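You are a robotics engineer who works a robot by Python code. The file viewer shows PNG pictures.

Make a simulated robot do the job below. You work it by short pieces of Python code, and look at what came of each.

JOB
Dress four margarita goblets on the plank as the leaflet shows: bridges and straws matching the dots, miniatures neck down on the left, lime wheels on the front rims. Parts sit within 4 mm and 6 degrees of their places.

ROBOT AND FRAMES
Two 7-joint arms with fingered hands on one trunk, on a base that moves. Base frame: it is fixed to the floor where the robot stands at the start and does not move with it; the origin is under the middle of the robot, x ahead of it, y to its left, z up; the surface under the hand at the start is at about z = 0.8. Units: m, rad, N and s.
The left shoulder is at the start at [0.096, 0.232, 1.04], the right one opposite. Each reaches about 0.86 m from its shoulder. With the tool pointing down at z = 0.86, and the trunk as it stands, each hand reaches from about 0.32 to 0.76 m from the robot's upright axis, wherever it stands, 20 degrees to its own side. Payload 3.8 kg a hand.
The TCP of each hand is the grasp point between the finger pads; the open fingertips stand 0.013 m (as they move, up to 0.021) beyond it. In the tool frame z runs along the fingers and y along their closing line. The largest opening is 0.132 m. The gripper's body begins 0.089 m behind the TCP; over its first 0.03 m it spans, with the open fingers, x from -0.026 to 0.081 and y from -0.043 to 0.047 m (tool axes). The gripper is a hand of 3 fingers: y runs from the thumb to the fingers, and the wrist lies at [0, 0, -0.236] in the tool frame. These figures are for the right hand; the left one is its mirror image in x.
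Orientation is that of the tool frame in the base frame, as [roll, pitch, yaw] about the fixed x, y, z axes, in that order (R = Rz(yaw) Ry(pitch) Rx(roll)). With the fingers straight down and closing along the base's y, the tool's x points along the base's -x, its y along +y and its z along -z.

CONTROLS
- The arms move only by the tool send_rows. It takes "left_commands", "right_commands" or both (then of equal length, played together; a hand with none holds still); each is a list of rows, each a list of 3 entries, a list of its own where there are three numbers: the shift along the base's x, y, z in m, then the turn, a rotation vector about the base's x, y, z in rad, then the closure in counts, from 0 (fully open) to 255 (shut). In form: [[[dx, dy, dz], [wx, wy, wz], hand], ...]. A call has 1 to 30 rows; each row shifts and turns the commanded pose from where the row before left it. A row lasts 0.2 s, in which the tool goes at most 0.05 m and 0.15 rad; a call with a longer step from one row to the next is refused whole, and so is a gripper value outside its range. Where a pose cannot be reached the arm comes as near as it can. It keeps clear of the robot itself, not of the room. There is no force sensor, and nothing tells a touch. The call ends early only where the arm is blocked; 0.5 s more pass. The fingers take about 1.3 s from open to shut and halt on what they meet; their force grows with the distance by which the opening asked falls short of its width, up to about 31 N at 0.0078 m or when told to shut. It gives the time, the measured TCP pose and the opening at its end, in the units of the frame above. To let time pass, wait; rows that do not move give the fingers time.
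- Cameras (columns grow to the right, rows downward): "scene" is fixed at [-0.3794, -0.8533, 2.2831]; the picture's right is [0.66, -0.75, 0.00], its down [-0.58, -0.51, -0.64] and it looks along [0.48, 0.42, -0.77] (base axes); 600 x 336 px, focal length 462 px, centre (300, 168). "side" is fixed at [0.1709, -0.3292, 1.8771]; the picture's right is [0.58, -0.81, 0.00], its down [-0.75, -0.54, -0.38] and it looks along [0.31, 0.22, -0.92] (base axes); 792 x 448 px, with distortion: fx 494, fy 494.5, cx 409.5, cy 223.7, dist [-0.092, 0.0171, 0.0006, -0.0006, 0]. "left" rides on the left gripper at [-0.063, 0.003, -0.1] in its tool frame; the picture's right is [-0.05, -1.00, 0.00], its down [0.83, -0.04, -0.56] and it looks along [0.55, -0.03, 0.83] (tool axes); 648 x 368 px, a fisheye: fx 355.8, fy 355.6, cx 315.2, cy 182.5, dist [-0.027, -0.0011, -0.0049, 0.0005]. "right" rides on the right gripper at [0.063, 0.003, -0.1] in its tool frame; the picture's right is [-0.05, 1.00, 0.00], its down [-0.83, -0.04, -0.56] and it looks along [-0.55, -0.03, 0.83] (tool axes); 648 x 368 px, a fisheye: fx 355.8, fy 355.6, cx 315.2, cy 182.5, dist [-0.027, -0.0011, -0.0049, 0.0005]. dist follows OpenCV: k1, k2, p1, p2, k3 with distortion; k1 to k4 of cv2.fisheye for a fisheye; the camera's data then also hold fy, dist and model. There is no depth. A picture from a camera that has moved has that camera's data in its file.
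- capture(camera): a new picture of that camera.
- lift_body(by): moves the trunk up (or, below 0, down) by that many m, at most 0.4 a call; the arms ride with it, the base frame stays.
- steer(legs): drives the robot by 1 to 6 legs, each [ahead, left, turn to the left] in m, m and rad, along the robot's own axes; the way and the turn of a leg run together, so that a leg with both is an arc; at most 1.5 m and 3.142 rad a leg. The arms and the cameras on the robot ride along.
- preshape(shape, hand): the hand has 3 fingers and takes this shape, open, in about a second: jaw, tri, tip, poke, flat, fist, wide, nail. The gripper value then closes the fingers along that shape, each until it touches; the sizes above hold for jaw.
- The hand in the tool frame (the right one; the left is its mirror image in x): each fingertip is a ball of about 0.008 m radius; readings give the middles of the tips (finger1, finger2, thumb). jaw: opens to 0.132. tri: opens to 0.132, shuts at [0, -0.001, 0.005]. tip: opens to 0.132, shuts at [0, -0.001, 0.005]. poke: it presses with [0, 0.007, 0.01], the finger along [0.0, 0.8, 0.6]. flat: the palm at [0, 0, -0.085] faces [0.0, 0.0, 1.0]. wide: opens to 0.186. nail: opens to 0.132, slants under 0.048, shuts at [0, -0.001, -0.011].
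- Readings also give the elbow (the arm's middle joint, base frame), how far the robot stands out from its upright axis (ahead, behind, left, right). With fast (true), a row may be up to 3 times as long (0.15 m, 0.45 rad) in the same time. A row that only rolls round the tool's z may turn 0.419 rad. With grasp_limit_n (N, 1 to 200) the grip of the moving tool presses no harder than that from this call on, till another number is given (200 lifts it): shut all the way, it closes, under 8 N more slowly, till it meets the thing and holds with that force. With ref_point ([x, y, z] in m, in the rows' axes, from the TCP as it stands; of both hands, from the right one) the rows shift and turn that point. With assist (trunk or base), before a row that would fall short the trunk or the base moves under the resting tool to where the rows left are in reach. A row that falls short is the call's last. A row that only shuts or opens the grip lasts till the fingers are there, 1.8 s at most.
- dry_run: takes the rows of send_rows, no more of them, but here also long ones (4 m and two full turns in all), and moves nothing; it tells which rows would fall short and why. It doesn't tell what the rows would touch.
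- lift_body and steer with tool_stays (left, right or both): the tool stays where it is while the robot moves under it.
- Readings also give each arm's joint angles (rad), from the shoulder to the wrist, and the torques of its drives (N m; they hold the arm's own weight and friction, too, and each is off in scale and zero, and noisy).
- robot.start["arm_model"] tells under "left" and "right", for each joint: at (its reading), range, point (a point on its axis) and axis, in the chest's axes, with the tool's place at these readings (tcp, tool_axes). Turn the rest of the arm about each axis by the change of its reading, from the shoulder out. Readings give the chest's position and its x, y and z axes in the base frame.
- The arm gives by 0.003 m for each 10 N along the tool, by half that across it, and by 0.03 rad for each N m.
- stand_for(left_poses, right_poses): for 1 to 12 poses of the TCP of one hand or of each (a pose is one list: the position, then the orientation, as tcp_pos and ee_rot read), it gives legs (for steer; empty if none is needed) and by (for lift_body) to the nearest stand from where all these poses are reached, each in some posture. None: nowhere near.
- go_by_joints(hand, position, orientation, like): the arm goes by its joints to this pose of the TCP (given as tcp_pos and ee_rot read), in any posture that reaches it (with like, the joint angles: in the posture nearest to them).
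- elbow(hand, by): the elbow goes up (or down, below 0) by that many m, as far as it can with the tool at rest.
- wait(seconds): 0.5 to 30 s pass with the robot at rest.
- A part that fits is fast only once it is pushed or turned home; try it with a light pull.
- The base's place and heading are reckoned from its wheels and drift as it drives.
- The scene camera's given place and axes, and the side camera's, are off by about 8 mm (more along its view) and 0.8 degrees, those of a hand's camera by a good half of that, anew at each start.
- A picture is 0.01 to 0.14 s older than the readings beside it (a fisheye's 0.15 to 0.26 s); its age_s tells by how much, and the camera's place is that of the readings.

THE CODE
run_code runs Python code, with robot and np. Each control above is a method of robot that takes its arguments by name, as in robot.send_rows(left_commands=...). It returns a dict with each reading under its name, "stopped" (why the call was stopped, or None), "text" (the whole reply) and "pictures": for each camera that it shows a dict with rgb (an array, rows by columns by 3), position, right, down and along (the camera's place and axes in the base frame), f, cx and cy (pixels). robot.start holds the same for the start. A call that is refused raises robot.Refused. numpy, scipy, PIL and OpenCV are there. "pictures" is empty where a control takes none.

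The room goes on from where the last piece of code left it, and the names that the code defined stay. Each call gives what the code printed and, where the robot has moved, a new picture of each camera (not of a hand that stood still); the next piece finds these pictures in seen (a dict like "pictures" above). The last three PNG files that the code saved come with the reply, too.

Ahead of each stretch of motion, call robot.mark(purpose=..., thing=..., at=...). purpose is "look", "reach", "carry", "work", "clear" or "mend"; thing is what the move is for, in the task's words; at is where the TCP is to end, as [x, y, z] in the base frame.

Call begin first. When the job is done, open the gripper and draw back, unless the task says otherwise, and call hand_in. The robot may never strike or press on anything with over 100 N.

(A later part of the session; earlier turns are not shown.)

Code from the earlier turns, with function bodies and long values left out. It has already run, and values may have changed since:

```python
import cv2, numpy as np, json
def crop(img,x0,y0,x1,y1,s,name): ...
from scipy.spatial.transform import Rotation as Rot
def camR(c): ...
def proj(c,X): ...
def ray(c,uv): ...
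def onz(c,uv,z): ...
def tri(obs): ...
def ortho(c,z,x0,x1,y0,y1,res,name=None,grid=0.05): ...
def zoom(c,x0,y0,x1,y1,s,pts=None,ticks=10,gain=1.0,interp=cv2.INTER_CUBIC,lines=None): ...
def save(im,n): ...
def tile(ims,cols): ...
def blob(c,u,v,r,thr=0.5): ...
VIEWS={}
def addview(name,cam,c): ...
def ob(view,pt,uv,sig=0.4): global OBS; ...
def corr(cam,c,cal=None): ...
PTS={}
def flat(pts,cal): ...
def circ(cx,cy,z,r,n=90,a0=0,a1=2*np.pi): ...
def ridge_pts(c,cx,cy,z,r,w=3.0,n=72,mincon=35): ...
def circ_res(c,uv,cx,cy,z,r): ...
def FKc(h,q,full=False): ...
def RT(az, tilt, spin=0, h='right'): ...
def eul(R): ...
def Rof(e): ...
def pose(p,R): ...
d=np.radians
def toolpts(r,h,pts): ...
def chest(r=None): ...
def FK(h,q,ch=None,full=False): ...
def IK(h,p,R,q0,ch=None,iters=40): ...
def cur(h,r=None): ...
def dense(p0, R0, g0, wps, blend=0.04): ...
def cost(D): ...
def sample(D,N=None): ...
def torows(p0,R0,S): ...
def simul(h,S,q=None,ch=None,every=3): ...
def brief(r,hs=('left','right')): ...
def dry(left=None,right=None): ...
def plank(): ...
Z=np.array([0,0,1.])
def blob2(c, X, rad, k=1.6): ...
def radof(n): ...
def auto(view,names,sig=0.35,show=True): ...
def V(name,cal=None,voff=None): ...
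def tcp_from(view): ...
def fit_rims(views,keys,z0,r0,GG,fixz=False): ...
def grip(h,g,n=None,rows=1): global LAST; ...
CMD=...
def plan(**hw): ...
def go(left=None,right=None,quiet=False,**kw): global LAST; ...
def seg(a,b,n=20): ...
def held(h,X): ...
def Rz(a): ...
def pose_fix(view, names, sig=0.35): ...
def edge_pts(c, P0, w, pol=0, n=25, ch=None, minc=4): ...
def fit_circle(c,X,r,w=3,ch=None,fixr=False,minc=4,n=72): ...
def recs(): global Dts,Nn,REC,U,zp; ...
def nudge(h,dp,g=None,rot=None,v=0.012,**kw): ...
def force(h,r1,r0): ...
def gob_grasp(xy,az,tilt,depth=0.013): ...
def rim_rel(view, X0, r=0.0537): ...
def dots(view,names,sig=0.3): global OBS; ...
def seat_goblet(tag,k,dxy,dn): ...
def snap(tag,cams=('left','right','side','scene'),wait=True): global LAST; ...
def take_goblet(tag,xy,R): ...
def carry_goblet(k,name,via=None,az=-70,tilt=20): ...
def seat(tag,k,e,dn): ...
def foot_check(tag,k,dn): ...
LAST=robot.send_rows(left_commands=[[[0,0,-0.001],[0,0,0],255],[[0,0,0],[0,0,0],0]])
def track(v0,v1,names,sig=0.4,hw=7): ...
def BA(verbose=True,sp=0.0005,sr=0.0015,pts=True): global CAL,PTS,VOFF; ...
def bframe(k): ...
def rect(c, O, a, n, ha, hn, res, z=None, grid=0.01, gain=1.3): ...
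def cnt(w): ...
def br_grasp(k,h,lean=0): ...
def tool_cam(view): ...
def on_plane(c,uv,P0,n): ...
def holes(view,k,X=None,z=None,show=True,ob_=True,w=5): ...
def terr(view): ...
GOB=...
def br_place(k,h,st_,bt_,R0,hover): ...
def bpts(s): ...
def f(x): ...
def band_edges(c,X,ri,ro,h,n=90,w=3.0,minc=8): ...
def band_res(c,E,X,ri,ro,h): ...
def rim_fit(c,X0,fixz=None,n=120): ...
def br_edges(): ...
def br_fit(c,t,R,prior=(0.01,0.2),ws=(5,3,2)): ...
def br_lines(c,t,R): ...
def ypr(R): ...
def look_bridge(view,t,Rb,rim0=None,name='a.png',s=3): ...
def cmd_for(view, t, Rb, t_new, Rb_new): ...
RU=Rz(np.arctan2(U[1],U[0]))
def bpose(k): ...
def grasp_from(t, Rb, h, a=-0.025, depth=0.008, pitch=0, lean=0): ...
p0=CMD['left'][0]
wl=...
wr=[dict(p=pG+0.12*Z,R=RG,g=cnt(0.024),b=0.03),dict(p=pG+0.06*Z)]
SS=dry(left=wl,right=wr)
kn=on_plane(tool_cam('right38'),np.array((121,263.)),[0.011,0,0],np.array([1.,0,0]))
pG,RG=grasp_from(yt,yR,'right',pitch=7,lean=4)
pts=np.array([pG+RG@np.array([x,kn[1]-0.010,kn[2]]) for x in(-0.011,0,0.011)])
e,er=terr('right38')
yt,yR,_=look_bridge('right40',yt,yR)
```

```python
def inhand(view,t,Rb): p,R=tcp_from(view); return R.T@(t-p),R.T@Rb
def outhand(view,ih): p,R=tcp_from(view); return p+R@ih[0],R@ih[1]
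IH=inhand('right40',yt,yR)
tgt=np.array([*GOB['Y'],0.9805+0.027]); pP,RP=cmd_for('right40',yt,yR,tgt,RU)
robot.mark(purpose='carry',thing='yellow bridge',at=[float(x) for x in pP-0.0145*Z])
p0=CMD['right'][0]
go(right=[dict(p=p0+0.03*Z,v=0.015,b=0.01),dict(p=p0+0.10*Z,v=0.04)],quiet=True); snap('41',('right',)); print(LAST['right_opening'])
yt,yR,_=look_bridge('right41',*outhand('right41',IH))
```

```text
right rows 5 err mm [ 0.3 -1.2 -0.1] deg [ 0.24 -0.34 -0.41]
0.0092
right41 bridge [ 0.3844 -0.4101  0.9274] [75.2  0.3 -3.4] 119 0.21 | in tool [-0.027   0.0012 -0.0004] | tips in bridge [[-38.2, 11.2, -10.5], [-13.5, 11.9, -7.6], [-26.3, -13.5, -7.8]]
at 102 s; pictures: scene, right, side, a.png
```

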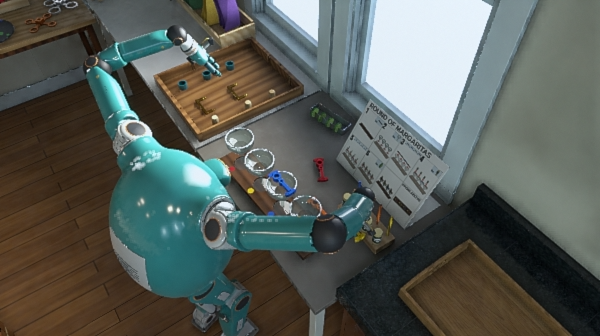

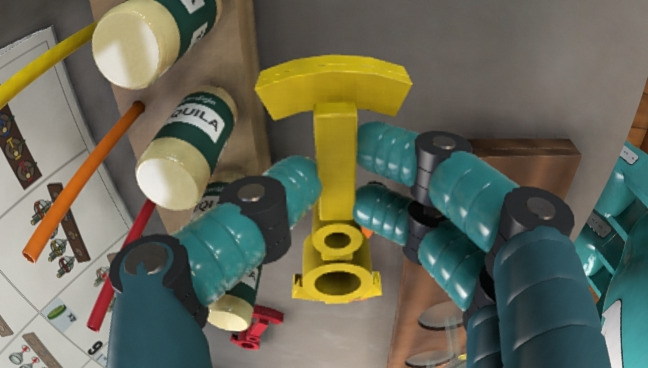

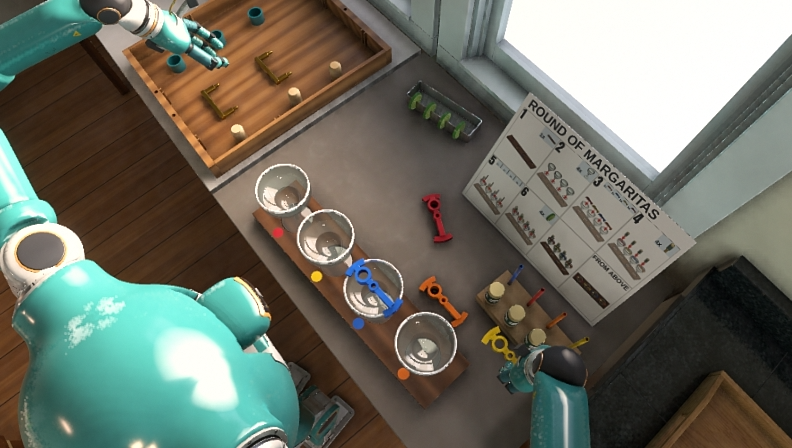

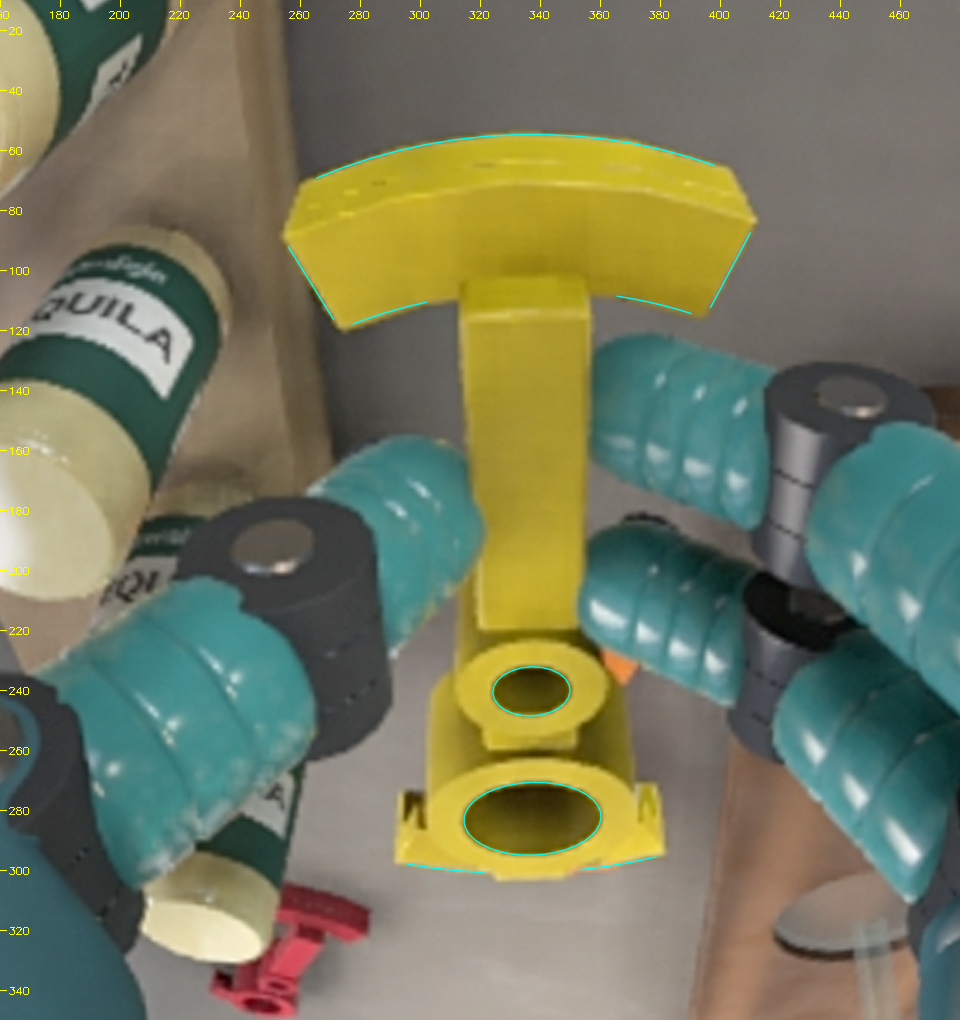

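```python
IH=inhand('right41',yt,yR)
pP,RP=cmd_for('right41',yt,yR,tgt,RU); p0=CMD['right'][0]
wr=[dict(p=[p0[0]+0.01,p0[1],1.04],v=0.04,b=0.03),dict(p=[0.42,-0.24,1.045],R=RP,v=0.04,b=0.08),dict(p=[pP[0],pP[1],1.04],v=0.04,b=0.015),dict(p=pP,v=0.015)]
SS=dry(right=wr); simul('right',SS['right'],every=4)
go(right=wr); snap('42',('right','side')); print(LAST['right_opening'])
yt,yR,rim=look_bridge('right42',*outhand('right42',IH),[*GOB['Y'],0.9805]); print(terr('right42'))
```

```text
17 rows; right hand would fall short: row 11, 12, 13, 14, 15 (row 11: joint 2 at its end (1 is at the shoulder); short by 0.009 m and 0.0 rad; another posture of the arm reaches the last pose; with assist the robot looks for a place from which the rows are in reach)
right fingertips at the last pose, as now bent (base frame): [[0.341, -0.033, 0.996], [0.345, -0.01, 0.999], [0.367, -0.027, 0.999]]
right 0 err 0.000 [ 0.381 -0.436  0.943] q [-0.59  2.15  0.38  1.85 -1.09  0.91  0.53] elb [ 0.1  -0.52  1.32] wr [ 0.36 -0.46  1.18]
right 4 err 0.000 [ 0.399 -0.371  1.042] q [-0.41  2.25  0.48  1.85 -0.94  1.13  0.63] elb [ 0.11 -0.49  1.36] wr [ 0.38 -0.4   1.28]
right 8 err 0.000 [ 0.409 -0.22   1.044] q [-0.63  2.54  0.83  1.88 -0.86  1.04  0.91] elb [ 0.18 -0.42  1.38] wr [ 0.4  -0.25  1.28]
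right 10 err 0.003 [ 0.392 -0.146  1.043] q [-1.11  2.57  1.51  1.92 -1.17  1.27  1.29] elb [ 0.22 -0.43  1.32] wr [ 0.38 -0.18  1.28]
right 11 err 0.025 [ 0.382 -0.11   1.042] q [-1.12  2.57  1.55  1.99 -1.2   1.24  1.39] elb [ 0.22 -0.43  1.32] wr [ 0.36 -0.17  1.28]
right 12 err 0.050 [ 0.371 -0.073  1.041] q [-0.96  2.57  1.4   2.06 -1.13  1.1   1.43] elb [ 0.21 -0.42  1.34] wr [ 0.34 -0.16  1.28]
right 13 err 0.074 [ 0.36  -0.037  1.04 ] q [-1.01  2.57  1.49  2.1  -1.17  1.09  1.53] elb [ 0.21 -0.42  1.33] wr [ 0.33 -0.15  1.28]
right 14 err 0.084 [ 0.357 -0.025  1.025] q [-1.08  2.57  1.53  2.13 -1.24  1.08  1.57] elb [ 0.22 -0.43  1.32] wr [ 0.32 -0.15  1.27]
right 15 err 0.086 [ 0.357 -0.025  1.01 ] q [-1.13  2.57  1.54  2.14 -1.29  1.07  1.59] elb [ 0.22 -0.43  1.31] wr [ 0.32 -0.15  1.26]
right 16 err 0.087 [ 0.357 -0.025  1.002] q [-1.15  2.57  1.54  2.15 -1.31  1.06  1.6 ] elb [ 0.22 -0.43  1.31] wr [ 0.32 -0.15  1.25]
right rows 17 err mm [  32.9 -123.4   40.2] deg [ 0.32 -0.24 -0.  ]
t 105.5 stopped None chest [-0.0128, 0.0008, 1.1798] base [-0.0019, 0.0017, -0.0]
right [0.3899, -0.1487, 1.0426] [-3.122, 0.135, -1.769] open 0.0091 tips [[0.0123, 0.0124, 0.0047], [-0.0126, 0.0131, 0.0051], [0.0001, -0.0123, 0.0041]] 
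   q [-1.169, 2.566, 1.564, 1.932, -1.203, 1.288, 1.306] tq [11.82, -3.08, 5.65, -1.67, 0.1, -0.18, -0.04] elb [0.2218, -0.4311, 1.3088]
0.0091
right42 bridge [ 0.3922 -0.1221  1.047 ] [78.9 -0.2 -0.3] 118 0.23 | in tool [-0.0271  0.0011 -0.0005] | tips in bridge [[-38.3, 11.4, -10.4], [-13.5, 12.0, -7.6], [-26.4, -13.3, -7.9]]
  rim [0.3585 0.0017 0.9819] 70 0.22 bridge-rim mm [  33.7 -123.8   65.1] yaw off 0.4
(array([ 0.0311, -0.1232,  0.0405]), array([ 0.0045, -0.0047,  0.0017]))
at 106 s; pictures: scene, right, side, a.png
```

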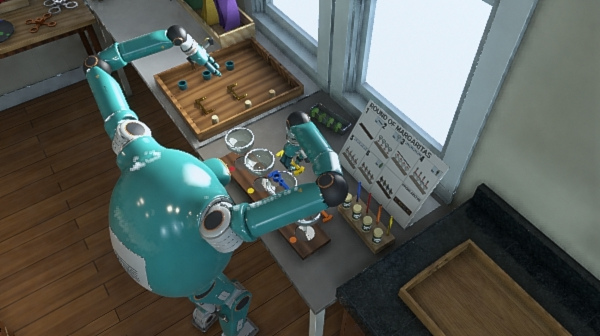

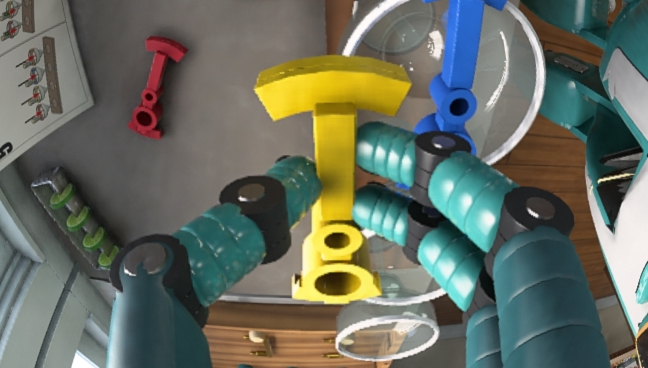

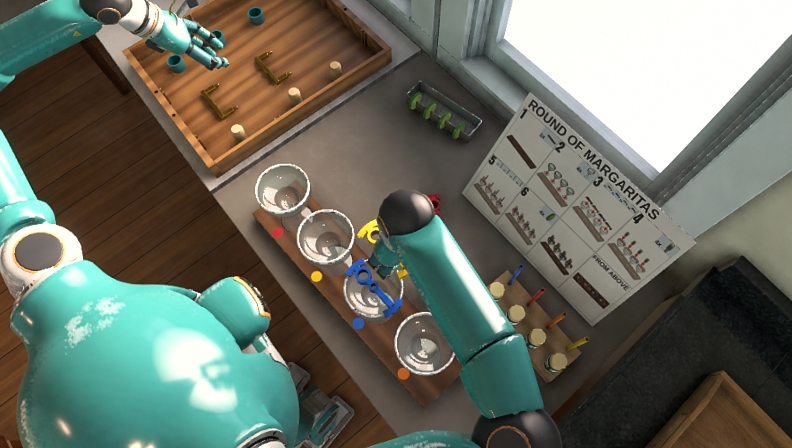

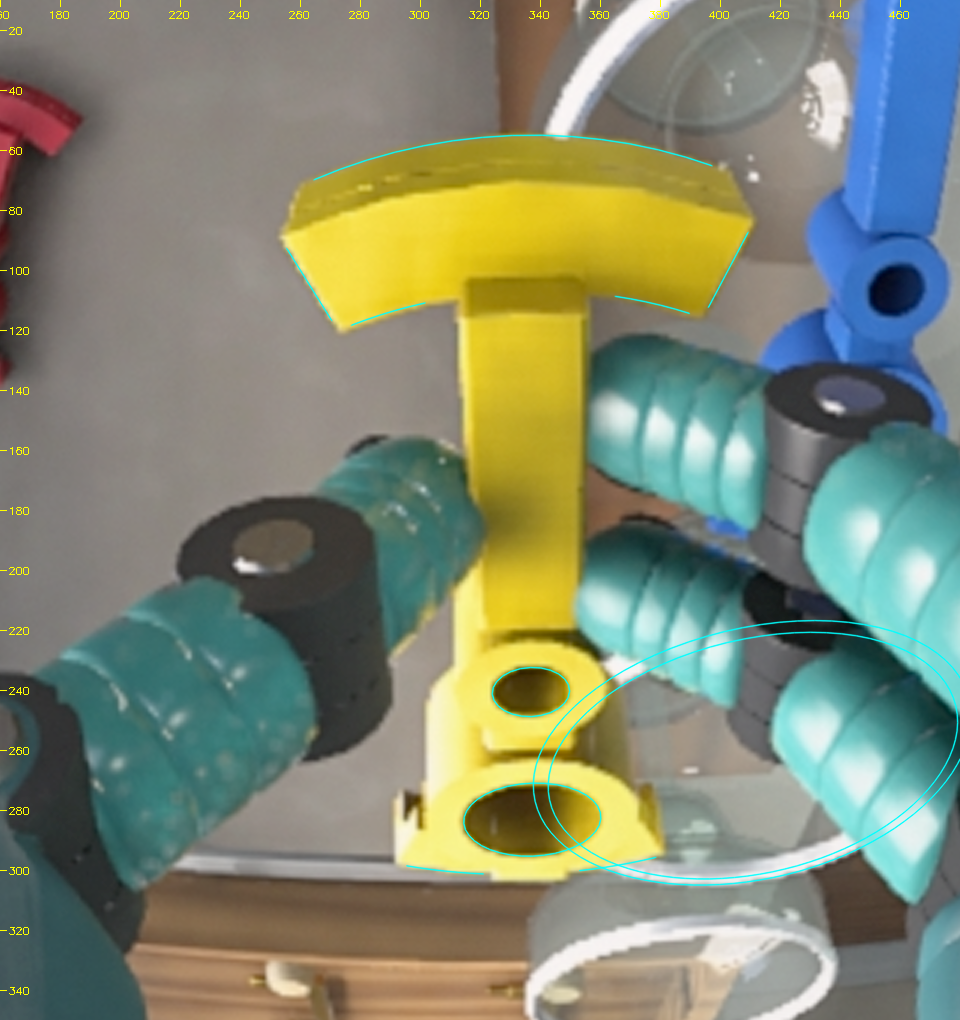

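```python
print(robot.dry_run(right_commands=[[[0,0,0],[0,0,0],255]])['text'])
print(toolpts(LAST,'right',LAST['right_fingertips']))
CMD['right']=cur('right')
qn=np.array(LAST['right_joint angles']); Rn=cur('right')[1]
qnorm=np.array([1.7,0.9,-1.2,1.9,-1.4,1.5,1.3])
def jpath(q0,q1,n=9):
    out=[FK('right',q0+(q1-q0)*t) for t in np.linspace(0,1,n)]
    return np.array([o[0] for o in out]),np.array([np.degrees(Rot.from_matrix(o[1]@out[0][1].T).magnitude()) for o in out])
for p in ([0.40,-0.15,1.08],[0.36,-0.03,1.06],[0.42,-0.35,1.08]):
    q1,e=IK('right',np.array(p),Rn,qnorm,iters=200); Pp,An=jpath(qn,q1); print(p,e.round(4),np.round(q1,2),'\n',np.round(Pp,2).tolist(),np.round(An))
for pv in ([0.36,-0.45,1.08],[0.33,-0.52,1.08],[0.40,-0.38,1.08]):
    q=qn.copy()
    for t in np.linspace(0,1,15): q,e=IK('right',cur('right')[0]*(1-t)+np.array(pv)*t,Rn,q)
    for p in (pv,[0.40,-0.25,1.08],[0.36,-0.03,1.06]):
        q1,e=IK('right',np.array(p),Rn,qnorm,iters=200); Pp,An=jpath(q,q1); print('via',pv,np.round(q,2),'to',p,e.round(4),np.round(q1,2),'\n   ',np.round(Pp,2).tolist(),np.round(An))
```

```text
every row is in reach
right fingertips at the last pose, as now bent (base frame): [[0.375, -0.156, 1.036], [0.379, -0.133, 1.039], [0.401, -0.149, 1.039]]
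[[ 0.3754 -0.1578  1.036 ]
 [ 0.3796 -0.1334  1.039 ]
 [ 0.4019 -0.1509  1.0388]]
[0.4, -0.15, 1.08] 0.0 [ 1.7   1.2  -1.12  2.01 -1.27  1.55  1.43] 
 [[0.39, -0.15, 1.04], [0.41, -0.25, 1.09], [0.41, -0.34, 1.13], [0.4, -0.39, 1.14], [0.39, -0.4, 1.12], [0.4, -0.36, 1.09], [0.41, -0.29, 1.08], [0.41, -0.21, 1.08], [0.4, -0.15, 1.08]] [ 0. 16. 28. 36. 38. 36. 28. 16.  0.]
[0.36, -0.03, 1.06] 0.0 [ 1.79  0.87 -1.18  2.04 -1.35  1.5   1.77] 
 [[0.39, -0.15, 1.04], [0.42, -0.26, 1.1], [0.41, -0.35, 1.13], [0.4, -0.4, 1.13], [0.4, -0.38, 1.1], [0.42, -0.3, 1.07], [0.42, -0.19, 1.07], [0.4, -0.09, 1.07], [0.36, -0.03, 1.06]] [ 0. 19. 34. 44. 48. 45. 36. 21.  0.]
[0.42, -0.35, 1.08] 0.0 [ 1.51  1.61 -1.09  1.84 -1.22  1.58  0.82] 
 [[0.39, -0.15, 1.04], [0.41, -0.24, 1.08], [0.42, -0.33, 1.12], [0.4, -0.4, 1.15], [0.39, -0.44, 1.15], [0.39, -0.45, 1.12], [0.39, -0.43, 1.1], [0.41, -0.39, 1.08], [0.42, -0.35, 1.08]] [ 0. 13. 22. 28. 29. 26. 20. 11.  0.]
via [0.36, -0.45, 1.08] [-1.15  1.94  1.42  1.72 -1.14  1.53  0.49] to [0.36, -0.45, 1.08] 0.0 [ 1.52  1.92 -1.24  1.85 -1.13  1.53  0.5 ] 
    [[0.36, -0.45, 1.08], [0.36, -0.45, 1.08], [0.36, -0.46, 1.08], [0.36, -0.46, 1.08], [0.36, -0.46, 1.08], [0.36, -0.46, 1.08], [0.36, -0.46, 1.08], [0.36, -0.46, 1.08], [0.36, -0.45, 1.08]] [0. 1. 2. 3. 3. 3. 2. 1. 0.]
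via [0.36, -0.45, 1.08] [-1.15  1.94  1.42  1.72 -1.14  1.53  0.49] to [0.4, -0.25, 1.08] 0.0 [ 1.59  1.46 -1.09  2.02 -1.23  1.56  1.15] 
    [[0.36, -0.45, 1.08], [0.35, -0.46, 1.08], [0.35, -0.46, 1.08], [0.35, -0.45, 1.07], [0.37, -0.42, 1.06], [0.38, -0.37, 1.05], [0.39, -0.33, 1.05], [0.4, -0.28, 1.06], [0.4, -0.25, 1.08]] [ 0.  6. 10. 14. 15. 15. 12.  7.  0.]
via [0.36, -0.45, 1.08] [-1.15  1.94  1.42  1.72 -1.14  1.53  0.49] to [0.36, -0.03, 1.06] 0.0 [ 1.79  0.87 -1.18  2.04 -1.35  1.5   1.77] 
    [[0.36, -0.45, 1.08], [0.35, -0.48, 1.08], [0.34, -0.48, 1.06], [0.36, -0.44, 1.04], [0.39, -0.36, 1.02], [0.41, -0.26, 1.02], [0.41, -0.15, 1.04], [0.39, -0.07, 1.06], [0.36, -0.03, 1.06]] [ 0. 13. 25. 33. 36. 35. 28. 17.  0.]
via [0.33, -0.52, 1.08] [-1.15  1.83  1.39  1.63 -1.16  1.59  0.29] to [0.33, -0.52, 1.08] 0.0 [ 1.48  2.04 -1.3   1.75 -1.1   1.53  0.26] 
    [[0.33, -0.52, 1.08], [0.34, -0.51, 1.07], [0.35, -0.5, 1.06], [0.35, -0.5, 1.06], [0.35, -0.5, 1.07], [0.35, -0.51, 1.08], [0.35, -0.51, 1.08], [0.34, -0.52, 1.08], [0.33, -0.52, 1.08]] [0. 2. 4. 6. 6. 6. 5. 3. 0.]
via [0.33, -0.52, 1.08] [-1.15  1.83  1.39  1.63 -1.16  1.59  0.29] to [0.4, -0.25, 1.08] 0.0 [ 1.59  1.46 -1.09  2.02 -1.23  1.56  1.15] 
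    [[0.33, -0.52, 1.08], [0.33, -0.51, 1.07], [0.33, -0.5, 1.06], [0.35, -0.47, 1.05], [0.37, -0.42, 1.04], [0.38, -0.38, 1.04], [0.4, -0.33, 1.05], [0.4, -0.28, 1.06], [0.4, -0.25, 1.08]] [ 0.  5.  9. 13. 14. 14. 11.  7.  0.]
via [0.33, -0.52, 1.08] [-1.15  1.83  1.39  1.63 -1.16  1.59  0.29] to [0.36, -0.03, 1.06] 0.0 [ 1.79  0.87 -1.18  2.04 -1.35  1.5   1.77] 
    [[0.33, -0.52, 1.08], [0.32, -0.53, 1.07], [0.33, -0.51, 1.04], [0.36, -0.45, 1.01], [0.39, -0.36, 1.0], [0.42, -0.25, 1.01], [0.41, -0.15, 1.04], [0.39, -0.07, 1.05], [0.36, -0.03, 1.06]] [ 0. 13. 24. 31. 35. 34. 27. 16.  0.]
via [0.4, -0.38, 1.08] [-1.15  2.13  1.45  1.71 -1.12  1.47  0.65] to [0.4, -0.38, 1.08] 0.0 [ 1.47  1.72 -1.08  1.86 -1.19  1.56  0.73] 
    [[0.4, -0.38, 1.08], [0.39, -0.41, 1.1], [0.38, -0.44, 1.1], [0.37, -0.45, 1.1], [0.37, -0.46, 1.1], [0.38, -0.45, 1.09], [0.38, -0.43, 1.08], [0.39, -0.41, 1.08], [0.4, -0.38, 1.08]] [ 0.  5.  9. 11. 11. 10.  8.  5.  0.]
via [0.4, -0.38, 1.08] [-1.15  2.13  1.45  1.71 -1.12  1.47  0.65] to [0.4, -0.25, 1.08] 0.0 [ 1.59  1.46 -1.09  2.02 -1.23  1.56  1.15] 
    [[0.4, -0.38, 1.08], [0.39, -0.41, 1.1], [0.38, -0.44, 1.1], [0.37, -0.44, 1.09], [0.37, -0.42, 1.08], [0.38, -0.39, 1.07], [0.39, -0.34, 1.06], [0.4, -0.29, 1.07], [0.4, -0.25, 1.08]] [ 0.  7. 13. 17. 18. 18. 14.  8.  0.]
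via [0.4, -0.38, 1.08] [-1.15  2.13  1.45  1.71 -1.12  1.47  0.65] to [0.36, -0.03, 1.06] 0.0 [ 1.79  0.87 -1.18  2.04 -1.35  1.5   1.77] 
    [[0.4, -0.38, 1.08], [0.38, -0.43, 1.1], [0.37, -0.46, 1.09], [0.38, -0.44, 1.07], [0.4, -0.37, 1.04], [0.42, -0.28, 1.04], [0.42, -0.17, 1.05], [0.39, -0.08, 1.06], [0.36, -0.03, 1.06]] [ 0. 15. 27. 35. 39. 37. 30. 17.  0.]
at 106 s; pictures: scene, side
```

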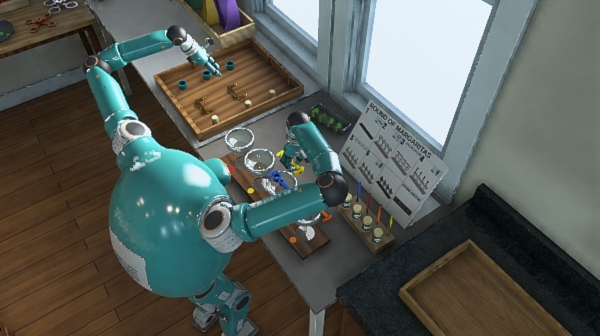

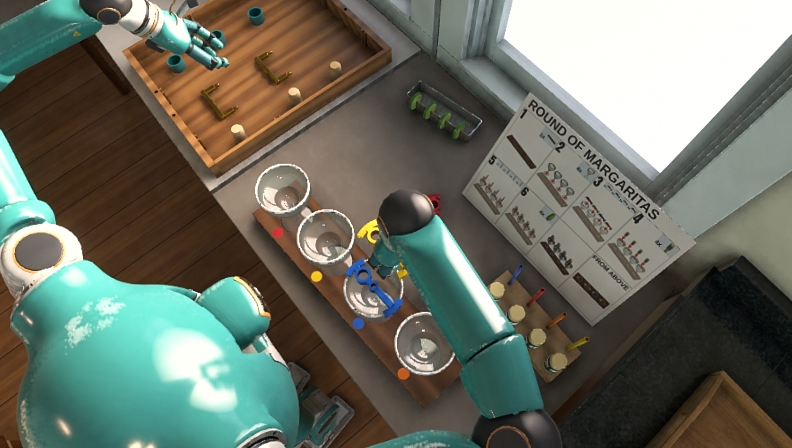

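```python
pJ=np.array([0.42,-0.29,1.09]); q1,e=IK('right',pJ,Rn,np.array([1.3,1.3,-0.85,1.95,-1.4,1.6,1.0]),iters=200); Pp,An=jpath(qn,q1); print(e,np.round(q1,2),np.round(Pp,2).tolist(),np.round(An),FK('right',q1,None,True)[2][3])
robot.mark(purpose='mend',thing='yellow bridge',at=[float(x) for x in pJ])
LAST=robot.go_by_joints(hand='right',position=[float(x) for x in pJ],orientation=[float(x) for x in eul(Rn)],like=[float(x) for x in q1]); brief(LAST,['right'])
CMD['right']=(pJ,Rn); snap('43',('right',))
yt,yR,_=look_bridge('right43',*outhand('right43',IH)); print(terr('right43'))
print(robot.dry_run(right_commands=[[[0,0,0],[0,0,0],255]])['text'],toolpts({'x_tcp_pos':pJ,'x_ee_rot':eul(Rn)},'x',LAST['right_fingertips']))
```

```text
4.1004127697245116e-07 [ 1.37  1.43 -0.79  1.89 -1.29  1.72  1.04] [[0.39, -0.15, 1.04], [0.41, -0.24, 1.09], [0.41, -0.33, 1.13], [0.4, -0.39, 1.15], [0.39, -0.43, 1.15], [0.38, -0.43, 1.12], [0.4, -0.4, 1.1], [0.41, -0.35, 1.09], [0.42, -0.29, 1.09]] [ 0. 14. 24. 29. 31. 29. 22. 13.  0.] [ 0.1955 -0.5109  1.2377]
Traceback (most recent call last):
  File "code75", line 4, in <module>
    LAST=robot.go_by_joints(hand='right',position=[float(x) for x in pJ],orientation=[float(x) for x in eul(Rn)],like=[float(x) for x in q1]); brief(LAST,['right'])
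Refused: it found no way there; nothing moved
at 106 s; pictures: scene, side
```

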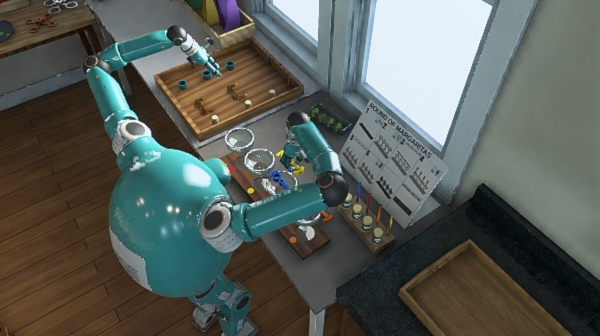

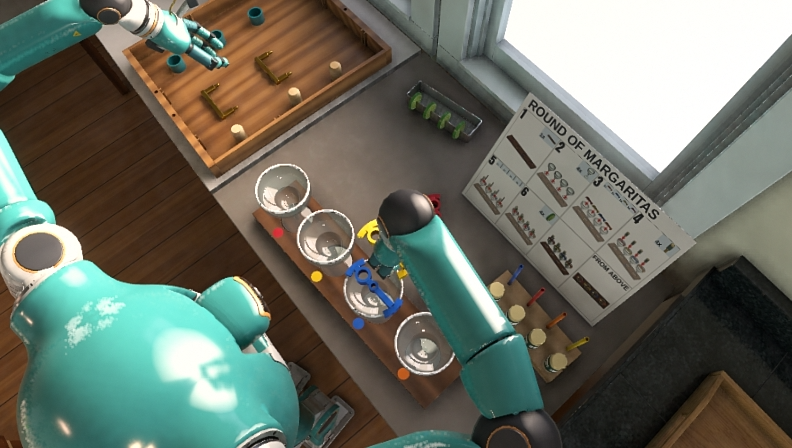

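```python
cands=[]
for y in (-0.34,-0.38,-0.42,-0.46):
  for z in (1.09,1.13):
    for like in ([1.3,1.3,-0.85,1.95,-1.4,1.6,1.0],[0.7,1.5,-0.3,1.9,-1.3,1.7,0.7]):
        p=np.array([0.40,y,z]); q1,e=IK('right',p,Rn,np.array(like),iters=200); Pp,An=jpath(qn,q1,21)
        dev=np.linalg.norm(Pp-np.linspace(Pp[0],Pp[-1],21),axis=1).max(); cands.append((p,q1,dev))
        print(p,'%.4f'%e,np.round(q1,2),'dev %.3f'%dev,'turn %.0f'%An.max(),'zmin %.3f'%Pp[3:,2].min(),np.round(FK('right',q1,None,True)[2][3],2))
```

```text
[ 0.4  -0.34  1.09] 0.0000 [ 1.27  1.59 -0.75  1.91 -1.24  1.68  0.9 ] dev 0.195 turn 28 zmin 1.090 [ 0.15 -0.53  1.25]
[ 0.4  -0.34  1.09] 0.0000 [ 1.03  1.43 -0.38  1.89 -1.35  1.87  0.96] dev 0.205 turn 29 zmin 1.090 [ 0.17 -0.53  1.2 ]
[ 0.4  -0.34  1.13] 0.0000 [ 1.36  1.57 -0.73  1.85 -1.2   1.79  0.91] dev 0.197 turn 29 zmin 1.099 [ 0.16 -0.53  1.26]
[ 0.4  -0.34  1.13] 0.0000 [ 1.15  1.42 -0.38  1.83 -1.31  1.97  0.97] dev 0.207 turn 30 zmin 1.105 [ 0.18 -0.52  1.21]
[ 0.4  -0.38  1.09] 0.0000 [ 1.22  1.66 -0.74  1.84 -1.22  1.67  0.77] dev 0.184 turn 26 zmin 1.090 [ 0.13 -0.54  1.26]
[ 0.4  -0.38  1.09] 0.0000 [ 0.95  1.51 -0.33  1.82 -1.34  1.86  0.82] dev 0.192 turn 27 zmin 1.090 [ 0.15 -0.54  1.21]
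[ 0.4  -0.38  1.13] 0.0001 [ 1.31  1.64 -0.72  1.78 -1.2   1.78  0.78] dev 0.187 turn 27 zmin 1.098 [ 0.14 -0.53  1.26]
[ 0.4  -0.38  1.13] 0.0000 [ 1.08  1.49 -0.34  1.77 -1.31  1.96  0.84] dev 0.196 turn 28 zmin 1.103 [ 0.16 -0.53  1.22]
[ 0.4  -0.42  1.09] 0.0000 [ 1.17  1.72 -0.74  1.76 -1.21  1.67  0.63] dev 0.177 turn 25 zmin 1.088 [ 0.11 -0.54  1.26]
[ 0.4  -0.42  1.09] 0.0000 [ 0.87  1.56 -0.29  1.74 -1.34  1.84  0.68] dev 0.183 turn 26 zmin 1.090 [ 0.13 -0.54  1.21]
[ 0.4  -0.42  1.13] 0.0000 [ 1.27  1.69 -0.72  1.7  -1.2   1.79  0.64] dev 0.181 turn 27 zmin 1.097 [ 0.12 -0.54  1.27]
[ 0.4  -0.42  1.13] 0.0001 [ 1.01  1.55 -0.31  1.68 -1.32  1.95  0.7 ] dev 0.188 turn 28 zmin 1.102 [ 0.14 -0.54  1.22]
[ 0.4  -0.46  1.09] 0.0000 [ 1.12  1.75 -0.73  1.66 -1.21  1.67  0.5 ] dev 0.173 turn 25 zmin 1.088 [ 0.1  -0.54  1.26]
[ 0.4  -0.46  1.09] 0.0000 [ 0.81  1.61 -0.26  1.64 -1.34  1.84  0.55] dev 0.177 turn 25 zmin 1.090 [ 0.12 -0.55  1.22]
[ 0.4  -0.46  1.13] 0.0000 [ 1.22  1.72 -0.71  1.6  -1.21  1.8   0.51] dev 0.178 turn 27 zmin 1.097 [ 0.11 -0.54  1.27]
[ 0.4  -0.46  1.13] 0.0000 [ 0.96  1.59 -0.29  1.58 -1.34  1.96  0.56] dev 0.184 turn 27 zmin 1.102 [ 0.13 -0.54  1.23]
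at 106 s; pictures: none, as the robot has not moved
```

```python
done=False
for i in (9,8,13,12):
    pJ,q1,_=cands[i]
    robot.mark(purpose='mend',thing='yellow bridge',at=[float(x) for x in pJ])
    try:
        LAST=robot.go_by_joints(hand='right',position=[float(x) for x in pJ],orientation=[float(x) for x in eul(Rn)],like=[float(x) for x in q1]); done=True; break
    except robot.Refused as ex: print(i,ex)
if done:
    brief(LAST,['right']); CMD['right']=(pJ,Rn); snap('43',('right',))
    yt,yR,_=look_bridge('right43',*outhand('right43',IH)); print(terr('right43'))
    print(robot.dry_run(right_commands=[[[0,0,0],[0,0,0],255]])['text'],toolpts({'x_tcp_pos':pJ,'x_ee_rot':eul(Rn)},'x',LAST['right_fingertips']))
```

```text
9 it found no way there; nothing moved
8 it found no way there; nothing moved
13 it found no way there; nothing moved
12 it found no way there; nothing moved
at 106 s; pictures: scene, side
```

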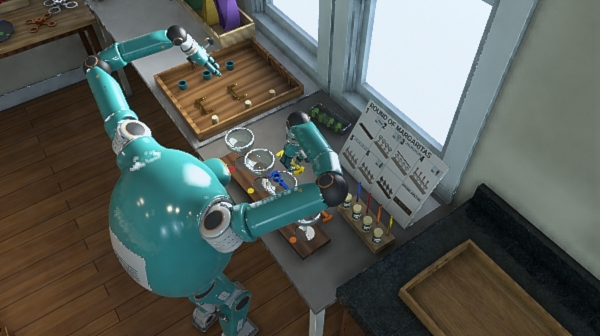

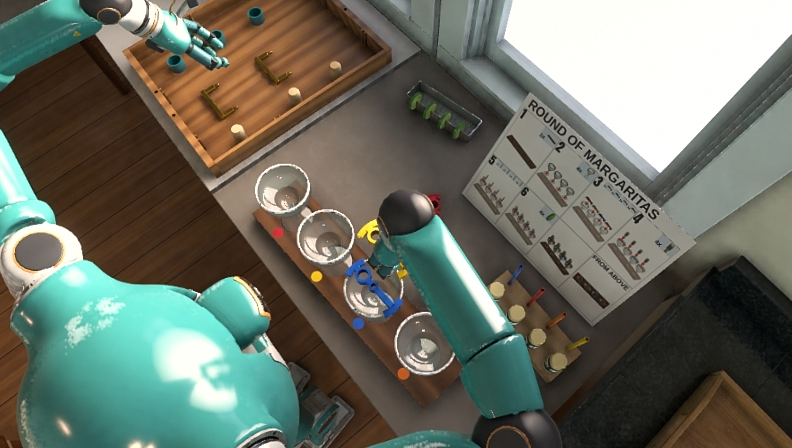

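```python
def safe_go(left=None,right=None,**kw):
    SS,cm=plan(left=left,right=right); t=robot.dry_run(**{k:v[:30] for k,v in cm.items()})['text']
    if not t.startswith('every row'): raise RuntimeError(t)
    return go(left=left,right=right,**kw)
pv=np.array([0.37,-0.44,1.08])
robot.mark(purpose='mend',thing='yellow bridge',at=[float(x) for x in pv])
safe_go(right=[dict(p=pv,R=Rn,v=0.04)])
qn=np.array(LAST['right_joint angles']); done=False
for pJ,like in [([0.41,-0.33,1.08],[1.03,1.43,-0.38,1.89,-1.35,1.87,0.96]),([0.38,-0.42,1.08],[1.2,1.7,-0.75,1.8,-1.2,1.65,0.65])]:
    pJ=np.array(pJ); q1,e=IK('right',pJ,Rn,np.array(like),iters=200); Pp,An=jpath(qn,q1,11)
    print(np.round(q1,2),np.round(Pp,2).tolist(),An.max())
    if Pp[:,2].min()<1.04: continue
    robot.mark(purpose='mend',thing='yellow bridge',at=[float(x) for x in pJ])
    try:
        LAST=robot.go_by_joints(hand='right',position=[float(x) for x in pJ],orientation=[float(x) for x in eul(Rn)],like=[float(x) for x in q1]); done=True; break
    except robot.Refused as ex: print(ex)
if done:
    brief(LAST,['right']); CMD['right']=(pJ,Rn); snap('43',('right',))
    yt,yR,_=look_bridge('right43',*outhand('right43',IH)); print(terr('right43'))
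    print(robot.dry_run(right_commands=[[[0,0,0],[0,0,0],255]])['text'],toolpts({'x_tcp_pos':pJ,'x_ee_rot':eul(Rn)},'x',LAST['right_fingertips']))
```

```text
right rows 9 err mm [-1.   2.2  0.8] deg [ 0.11 -0.02  0.11]
t 108.3 stopped None chest [-0.0117, 0.0002, 1.1788] base [-0.0019, 0.0017, -0.0]
right [0.369, -0.4378, 1.0808] [-3.122, 0.137, -1.767] open 0.0104 tips [[0.0115, 0.0125, 0.0052], [-0.0119, 0.0131, 0.0036], [0.0007, -0.013, 0.004]] 
   q [-0.747, 1.983, 1.019, 1.726, -1.091, 1.504, 0.511] tq [6.82, 5.57, 5.96, -1.41, -0.01, 0.01, 0.06] elb [0.067, -0.5327, 1.2975]
[ 1.06  1.39 -0.4   1.89 -1.38  1.87  0.98] [[0.37, -0.44, 1.08], [0.36, -0.45, 1.09], [0.35, -0.46, 1.09], [0.35, -0.47, 1.08], [0.35, -0.46, 1.08], [0.36, -0.45, 1.07], [0.36, -0.44, 1.07], [0.37, -0.41, 1.06], [0.39, -0.39, 1.06], [0.4, -0.36, 1.07], [0.41, -0.33, 1.08]] 11.810950932937658
t 112.5 stopped None chest [-0.0113, 0.0002, 1.1785] base [-0.0019, 0.0017, -0.0]
right [0.4101, -0.3298, 1.0796] [-3.122, 0.133, -1.77] open 0.0098 tips [[0.0115, 0.0125, 0.0052], [-0.0118, 0.0122, 0.0047], [0.0007, -0.013, 0.004]] 
   q [1.066, 1.395, -0.412, 1.887, -1.377, 1.868, 0.979] tq [10.77, 8.95, 6.11, 0.18, 0.1, -0.11, 0.02] elb [0.184, -0.5246, 1.1893]
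right43 bridge [ 0.4142 -0.3037  1.0854] [79.8 -0.5  0.7] 119 0.20 | in tool [-0.0267  0.001  -0.0011] | tips in bridge [[-36.9, 12.0, -11.3], [-13.8, 11.3, -7.9], [-26.9, -13.6, -8.0]]
(array([-0.    ,  0.0003,  0.0007]), array([-0.0012,  0.0011,  0.0002]))
every row is in reach
right fingertips at the last pose, as now bent (base frame): [[0.396, -0.339, 1.073], [0.4, -0.315, 1.076], [0.423, -0.332, 1.076]] [[ 0.3957 -0.338   1.0731]
 [ 0.4006 -0.3155  1.0767]
 [ 0.4228 -0.3328  1.0762]]
at 113 s; pictures: scene, right, side, a.png
```

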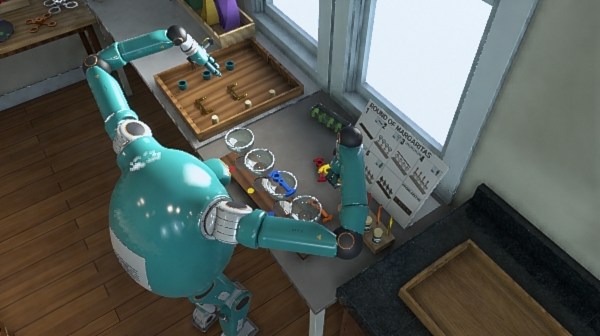

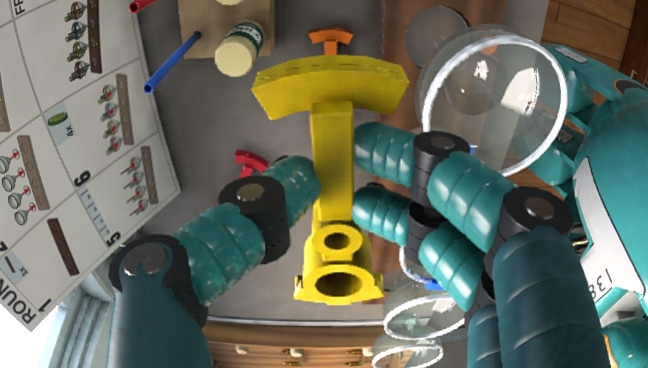

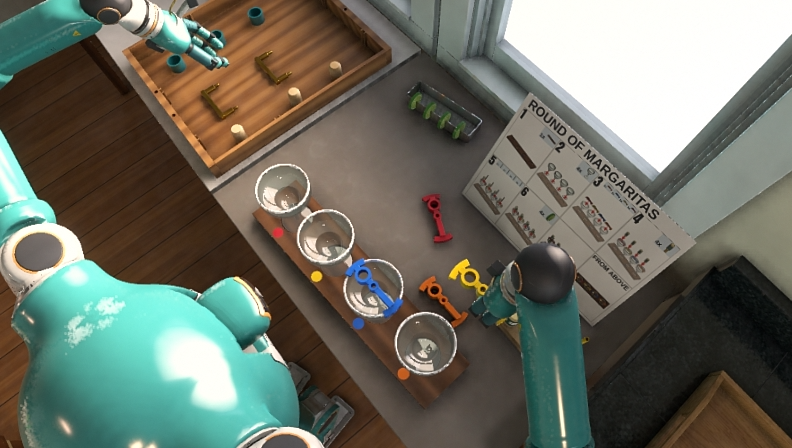

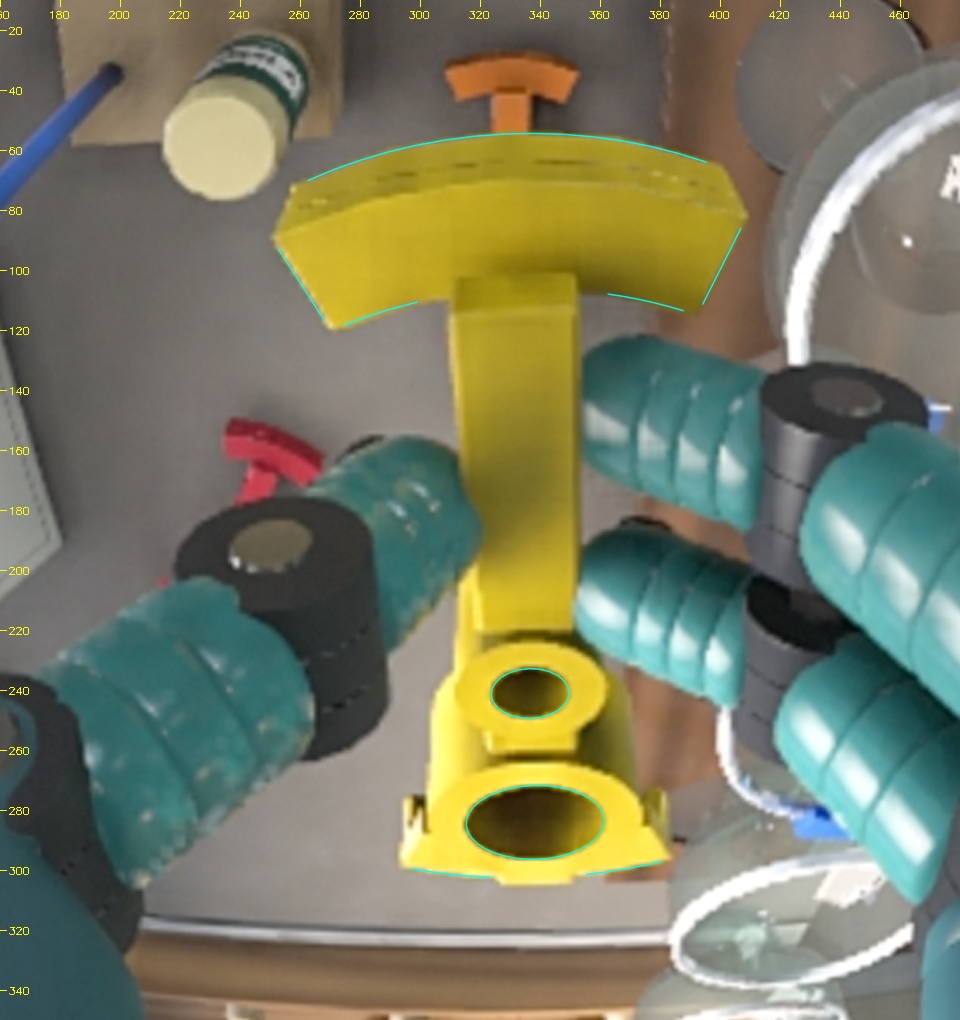

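```python
IH=inhand('right43',yt,yR)
pP,RP=cmd_for('right43',yt,yR,tgt,RU)
robot.mark(purpose='carry',thing='yellow bridge',at=[float(x) for x in pP-0.0145*Z])
safe_go(right=[dict(p=[pP[0],pP[1],1.04],R=RP,v=0.04,b=0.02),dict(p=pP,v=0.015)]); snap('44',('right','side')); print(LAST['right_opening'])
yt,yR,rim=look_bridge('right44',*outhand('right44',IH),[*GOB['Y'],0.9805]); print(terr('right44'))
```

```text
right rows 11 err mm [0.2 1.6 1.2] deg [-0.07  0.2   0.08]
t 115.7 stopped None chest [-0.0121, 0.0002, 1.1791] base [-0.0019, 0.0017, -0.0]
right [0.3564, -0.0238, 1.0036] [-3.113, 0.124, -1.79] open 0.0098 tips [[0.0115, 0.0125, 0.0052], [-0.0118, 0.0122, 0.0047], [0.0007, -0.013, 0.004]] 
   q [1.503, 0.721, -0.995, 2.077, -1.604, 1.684, 1.859] tq [13.86, 4.2, 5.84, 0.48, -0.19, -0.17, -0.05] elb [0.3362, -0.3421, 1.1709]
0.0098
right44 bridge [0.3615 0.0019 1.0075] [78.8 -0.1 -0.3] 119 0.22 | in tool [-0.0269  0.001  -0.0009] | tips in bridge [[-37.0, 12.2, -11.1], [-14.0, 11.4, -7.7], [-27.1, -13.5, -7.9]]
  rim [0.36   0.0023 0.9807] 76 0.39 bridge-rim mm [ 1.4 -0.4 26.8] yaw off 0.3
(array([0.0006, 0.0012, 0.0009]), array([-0.0012,  0.0014,  0.0032]))
at 116 s; pictures: scene, right, side, a.png
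```

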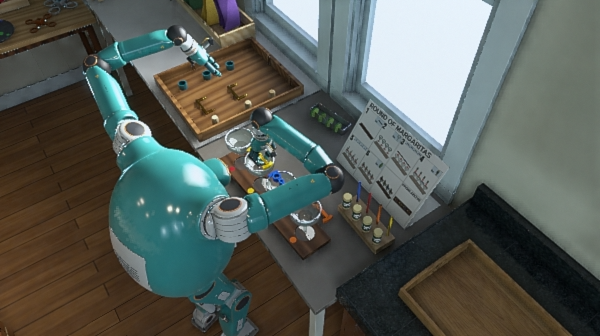

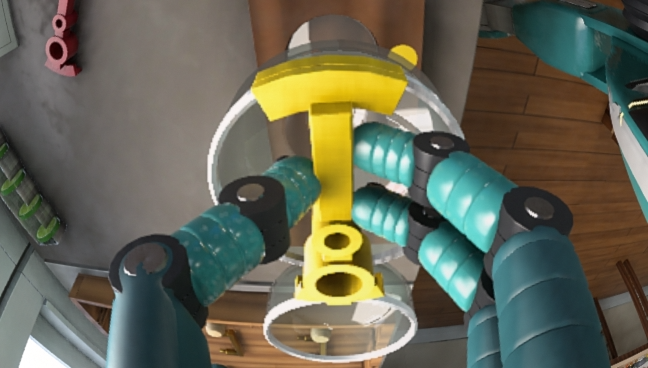

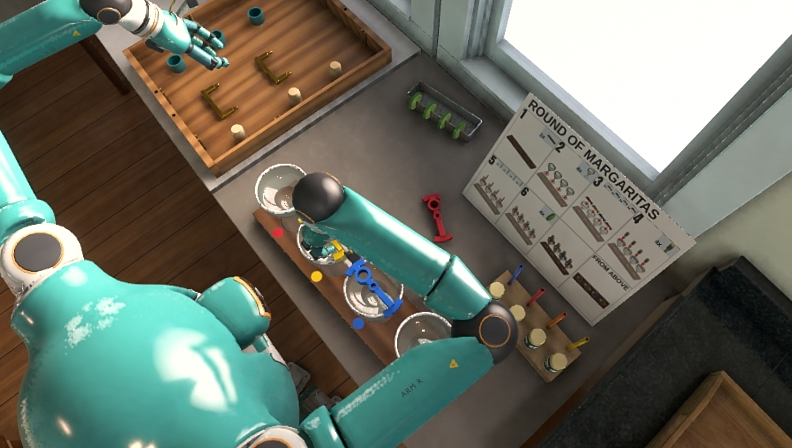

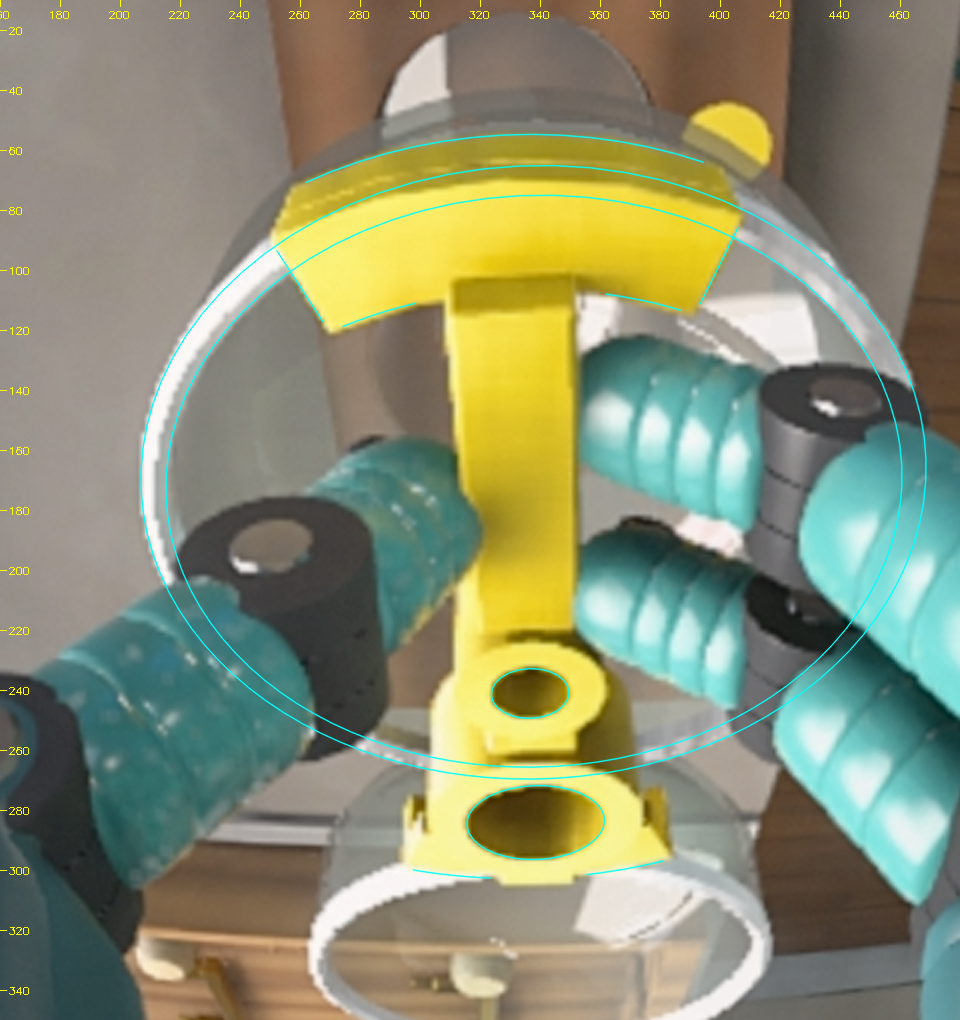

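```python
def seat_bridge(tag,v,t,Rb,rim,ih):
    h=VIEWS[v][0]; rfree=LAST
    p1,R1=cmd_for(v,t,Rb,rim+0.023*Z,RU); p2,R2=cmd_for(v,t,Rb,rim+0.0118*Z,RU)
    go(**{h:[dict(p=p1,R=R1,v=0.005,b=0.001),dict(p=p2,R=R2,v=0.004)]},quiet=True); snap(tag,(h,)); print('F',force(h,LAST,rfree))
    return look_bridge(h+tag,*outhand(h+tag,ih),rim)
yt,yR,rim=seat_bridge('45','right44',yt,yR,rim,IH)
```

```text
right rows 5 err mm [-0.4  0.7  2.5] deg [ 0.12 -0.28 -0.05]
F [ 0.1 -0.5  5.3]
right45 bridge [0.3601 0.0029 0.9942] [78.7 -0.9  1. ] 68 0.24 | in tool [-0.0278  0.0011  0.0002] | tips in bridge [[-38.1, 12.2, -9.9], [-15.9, 11.4, -5.8], [-28.2, -13.1, -6.0]]
  rim [0.36   0.0026 0.9822] 76 0.33 bridge-rim mm [ 0.1  0.3 12. ] yaw off 0.2
at 118 s; pictures: scene, right, side, a.png
```

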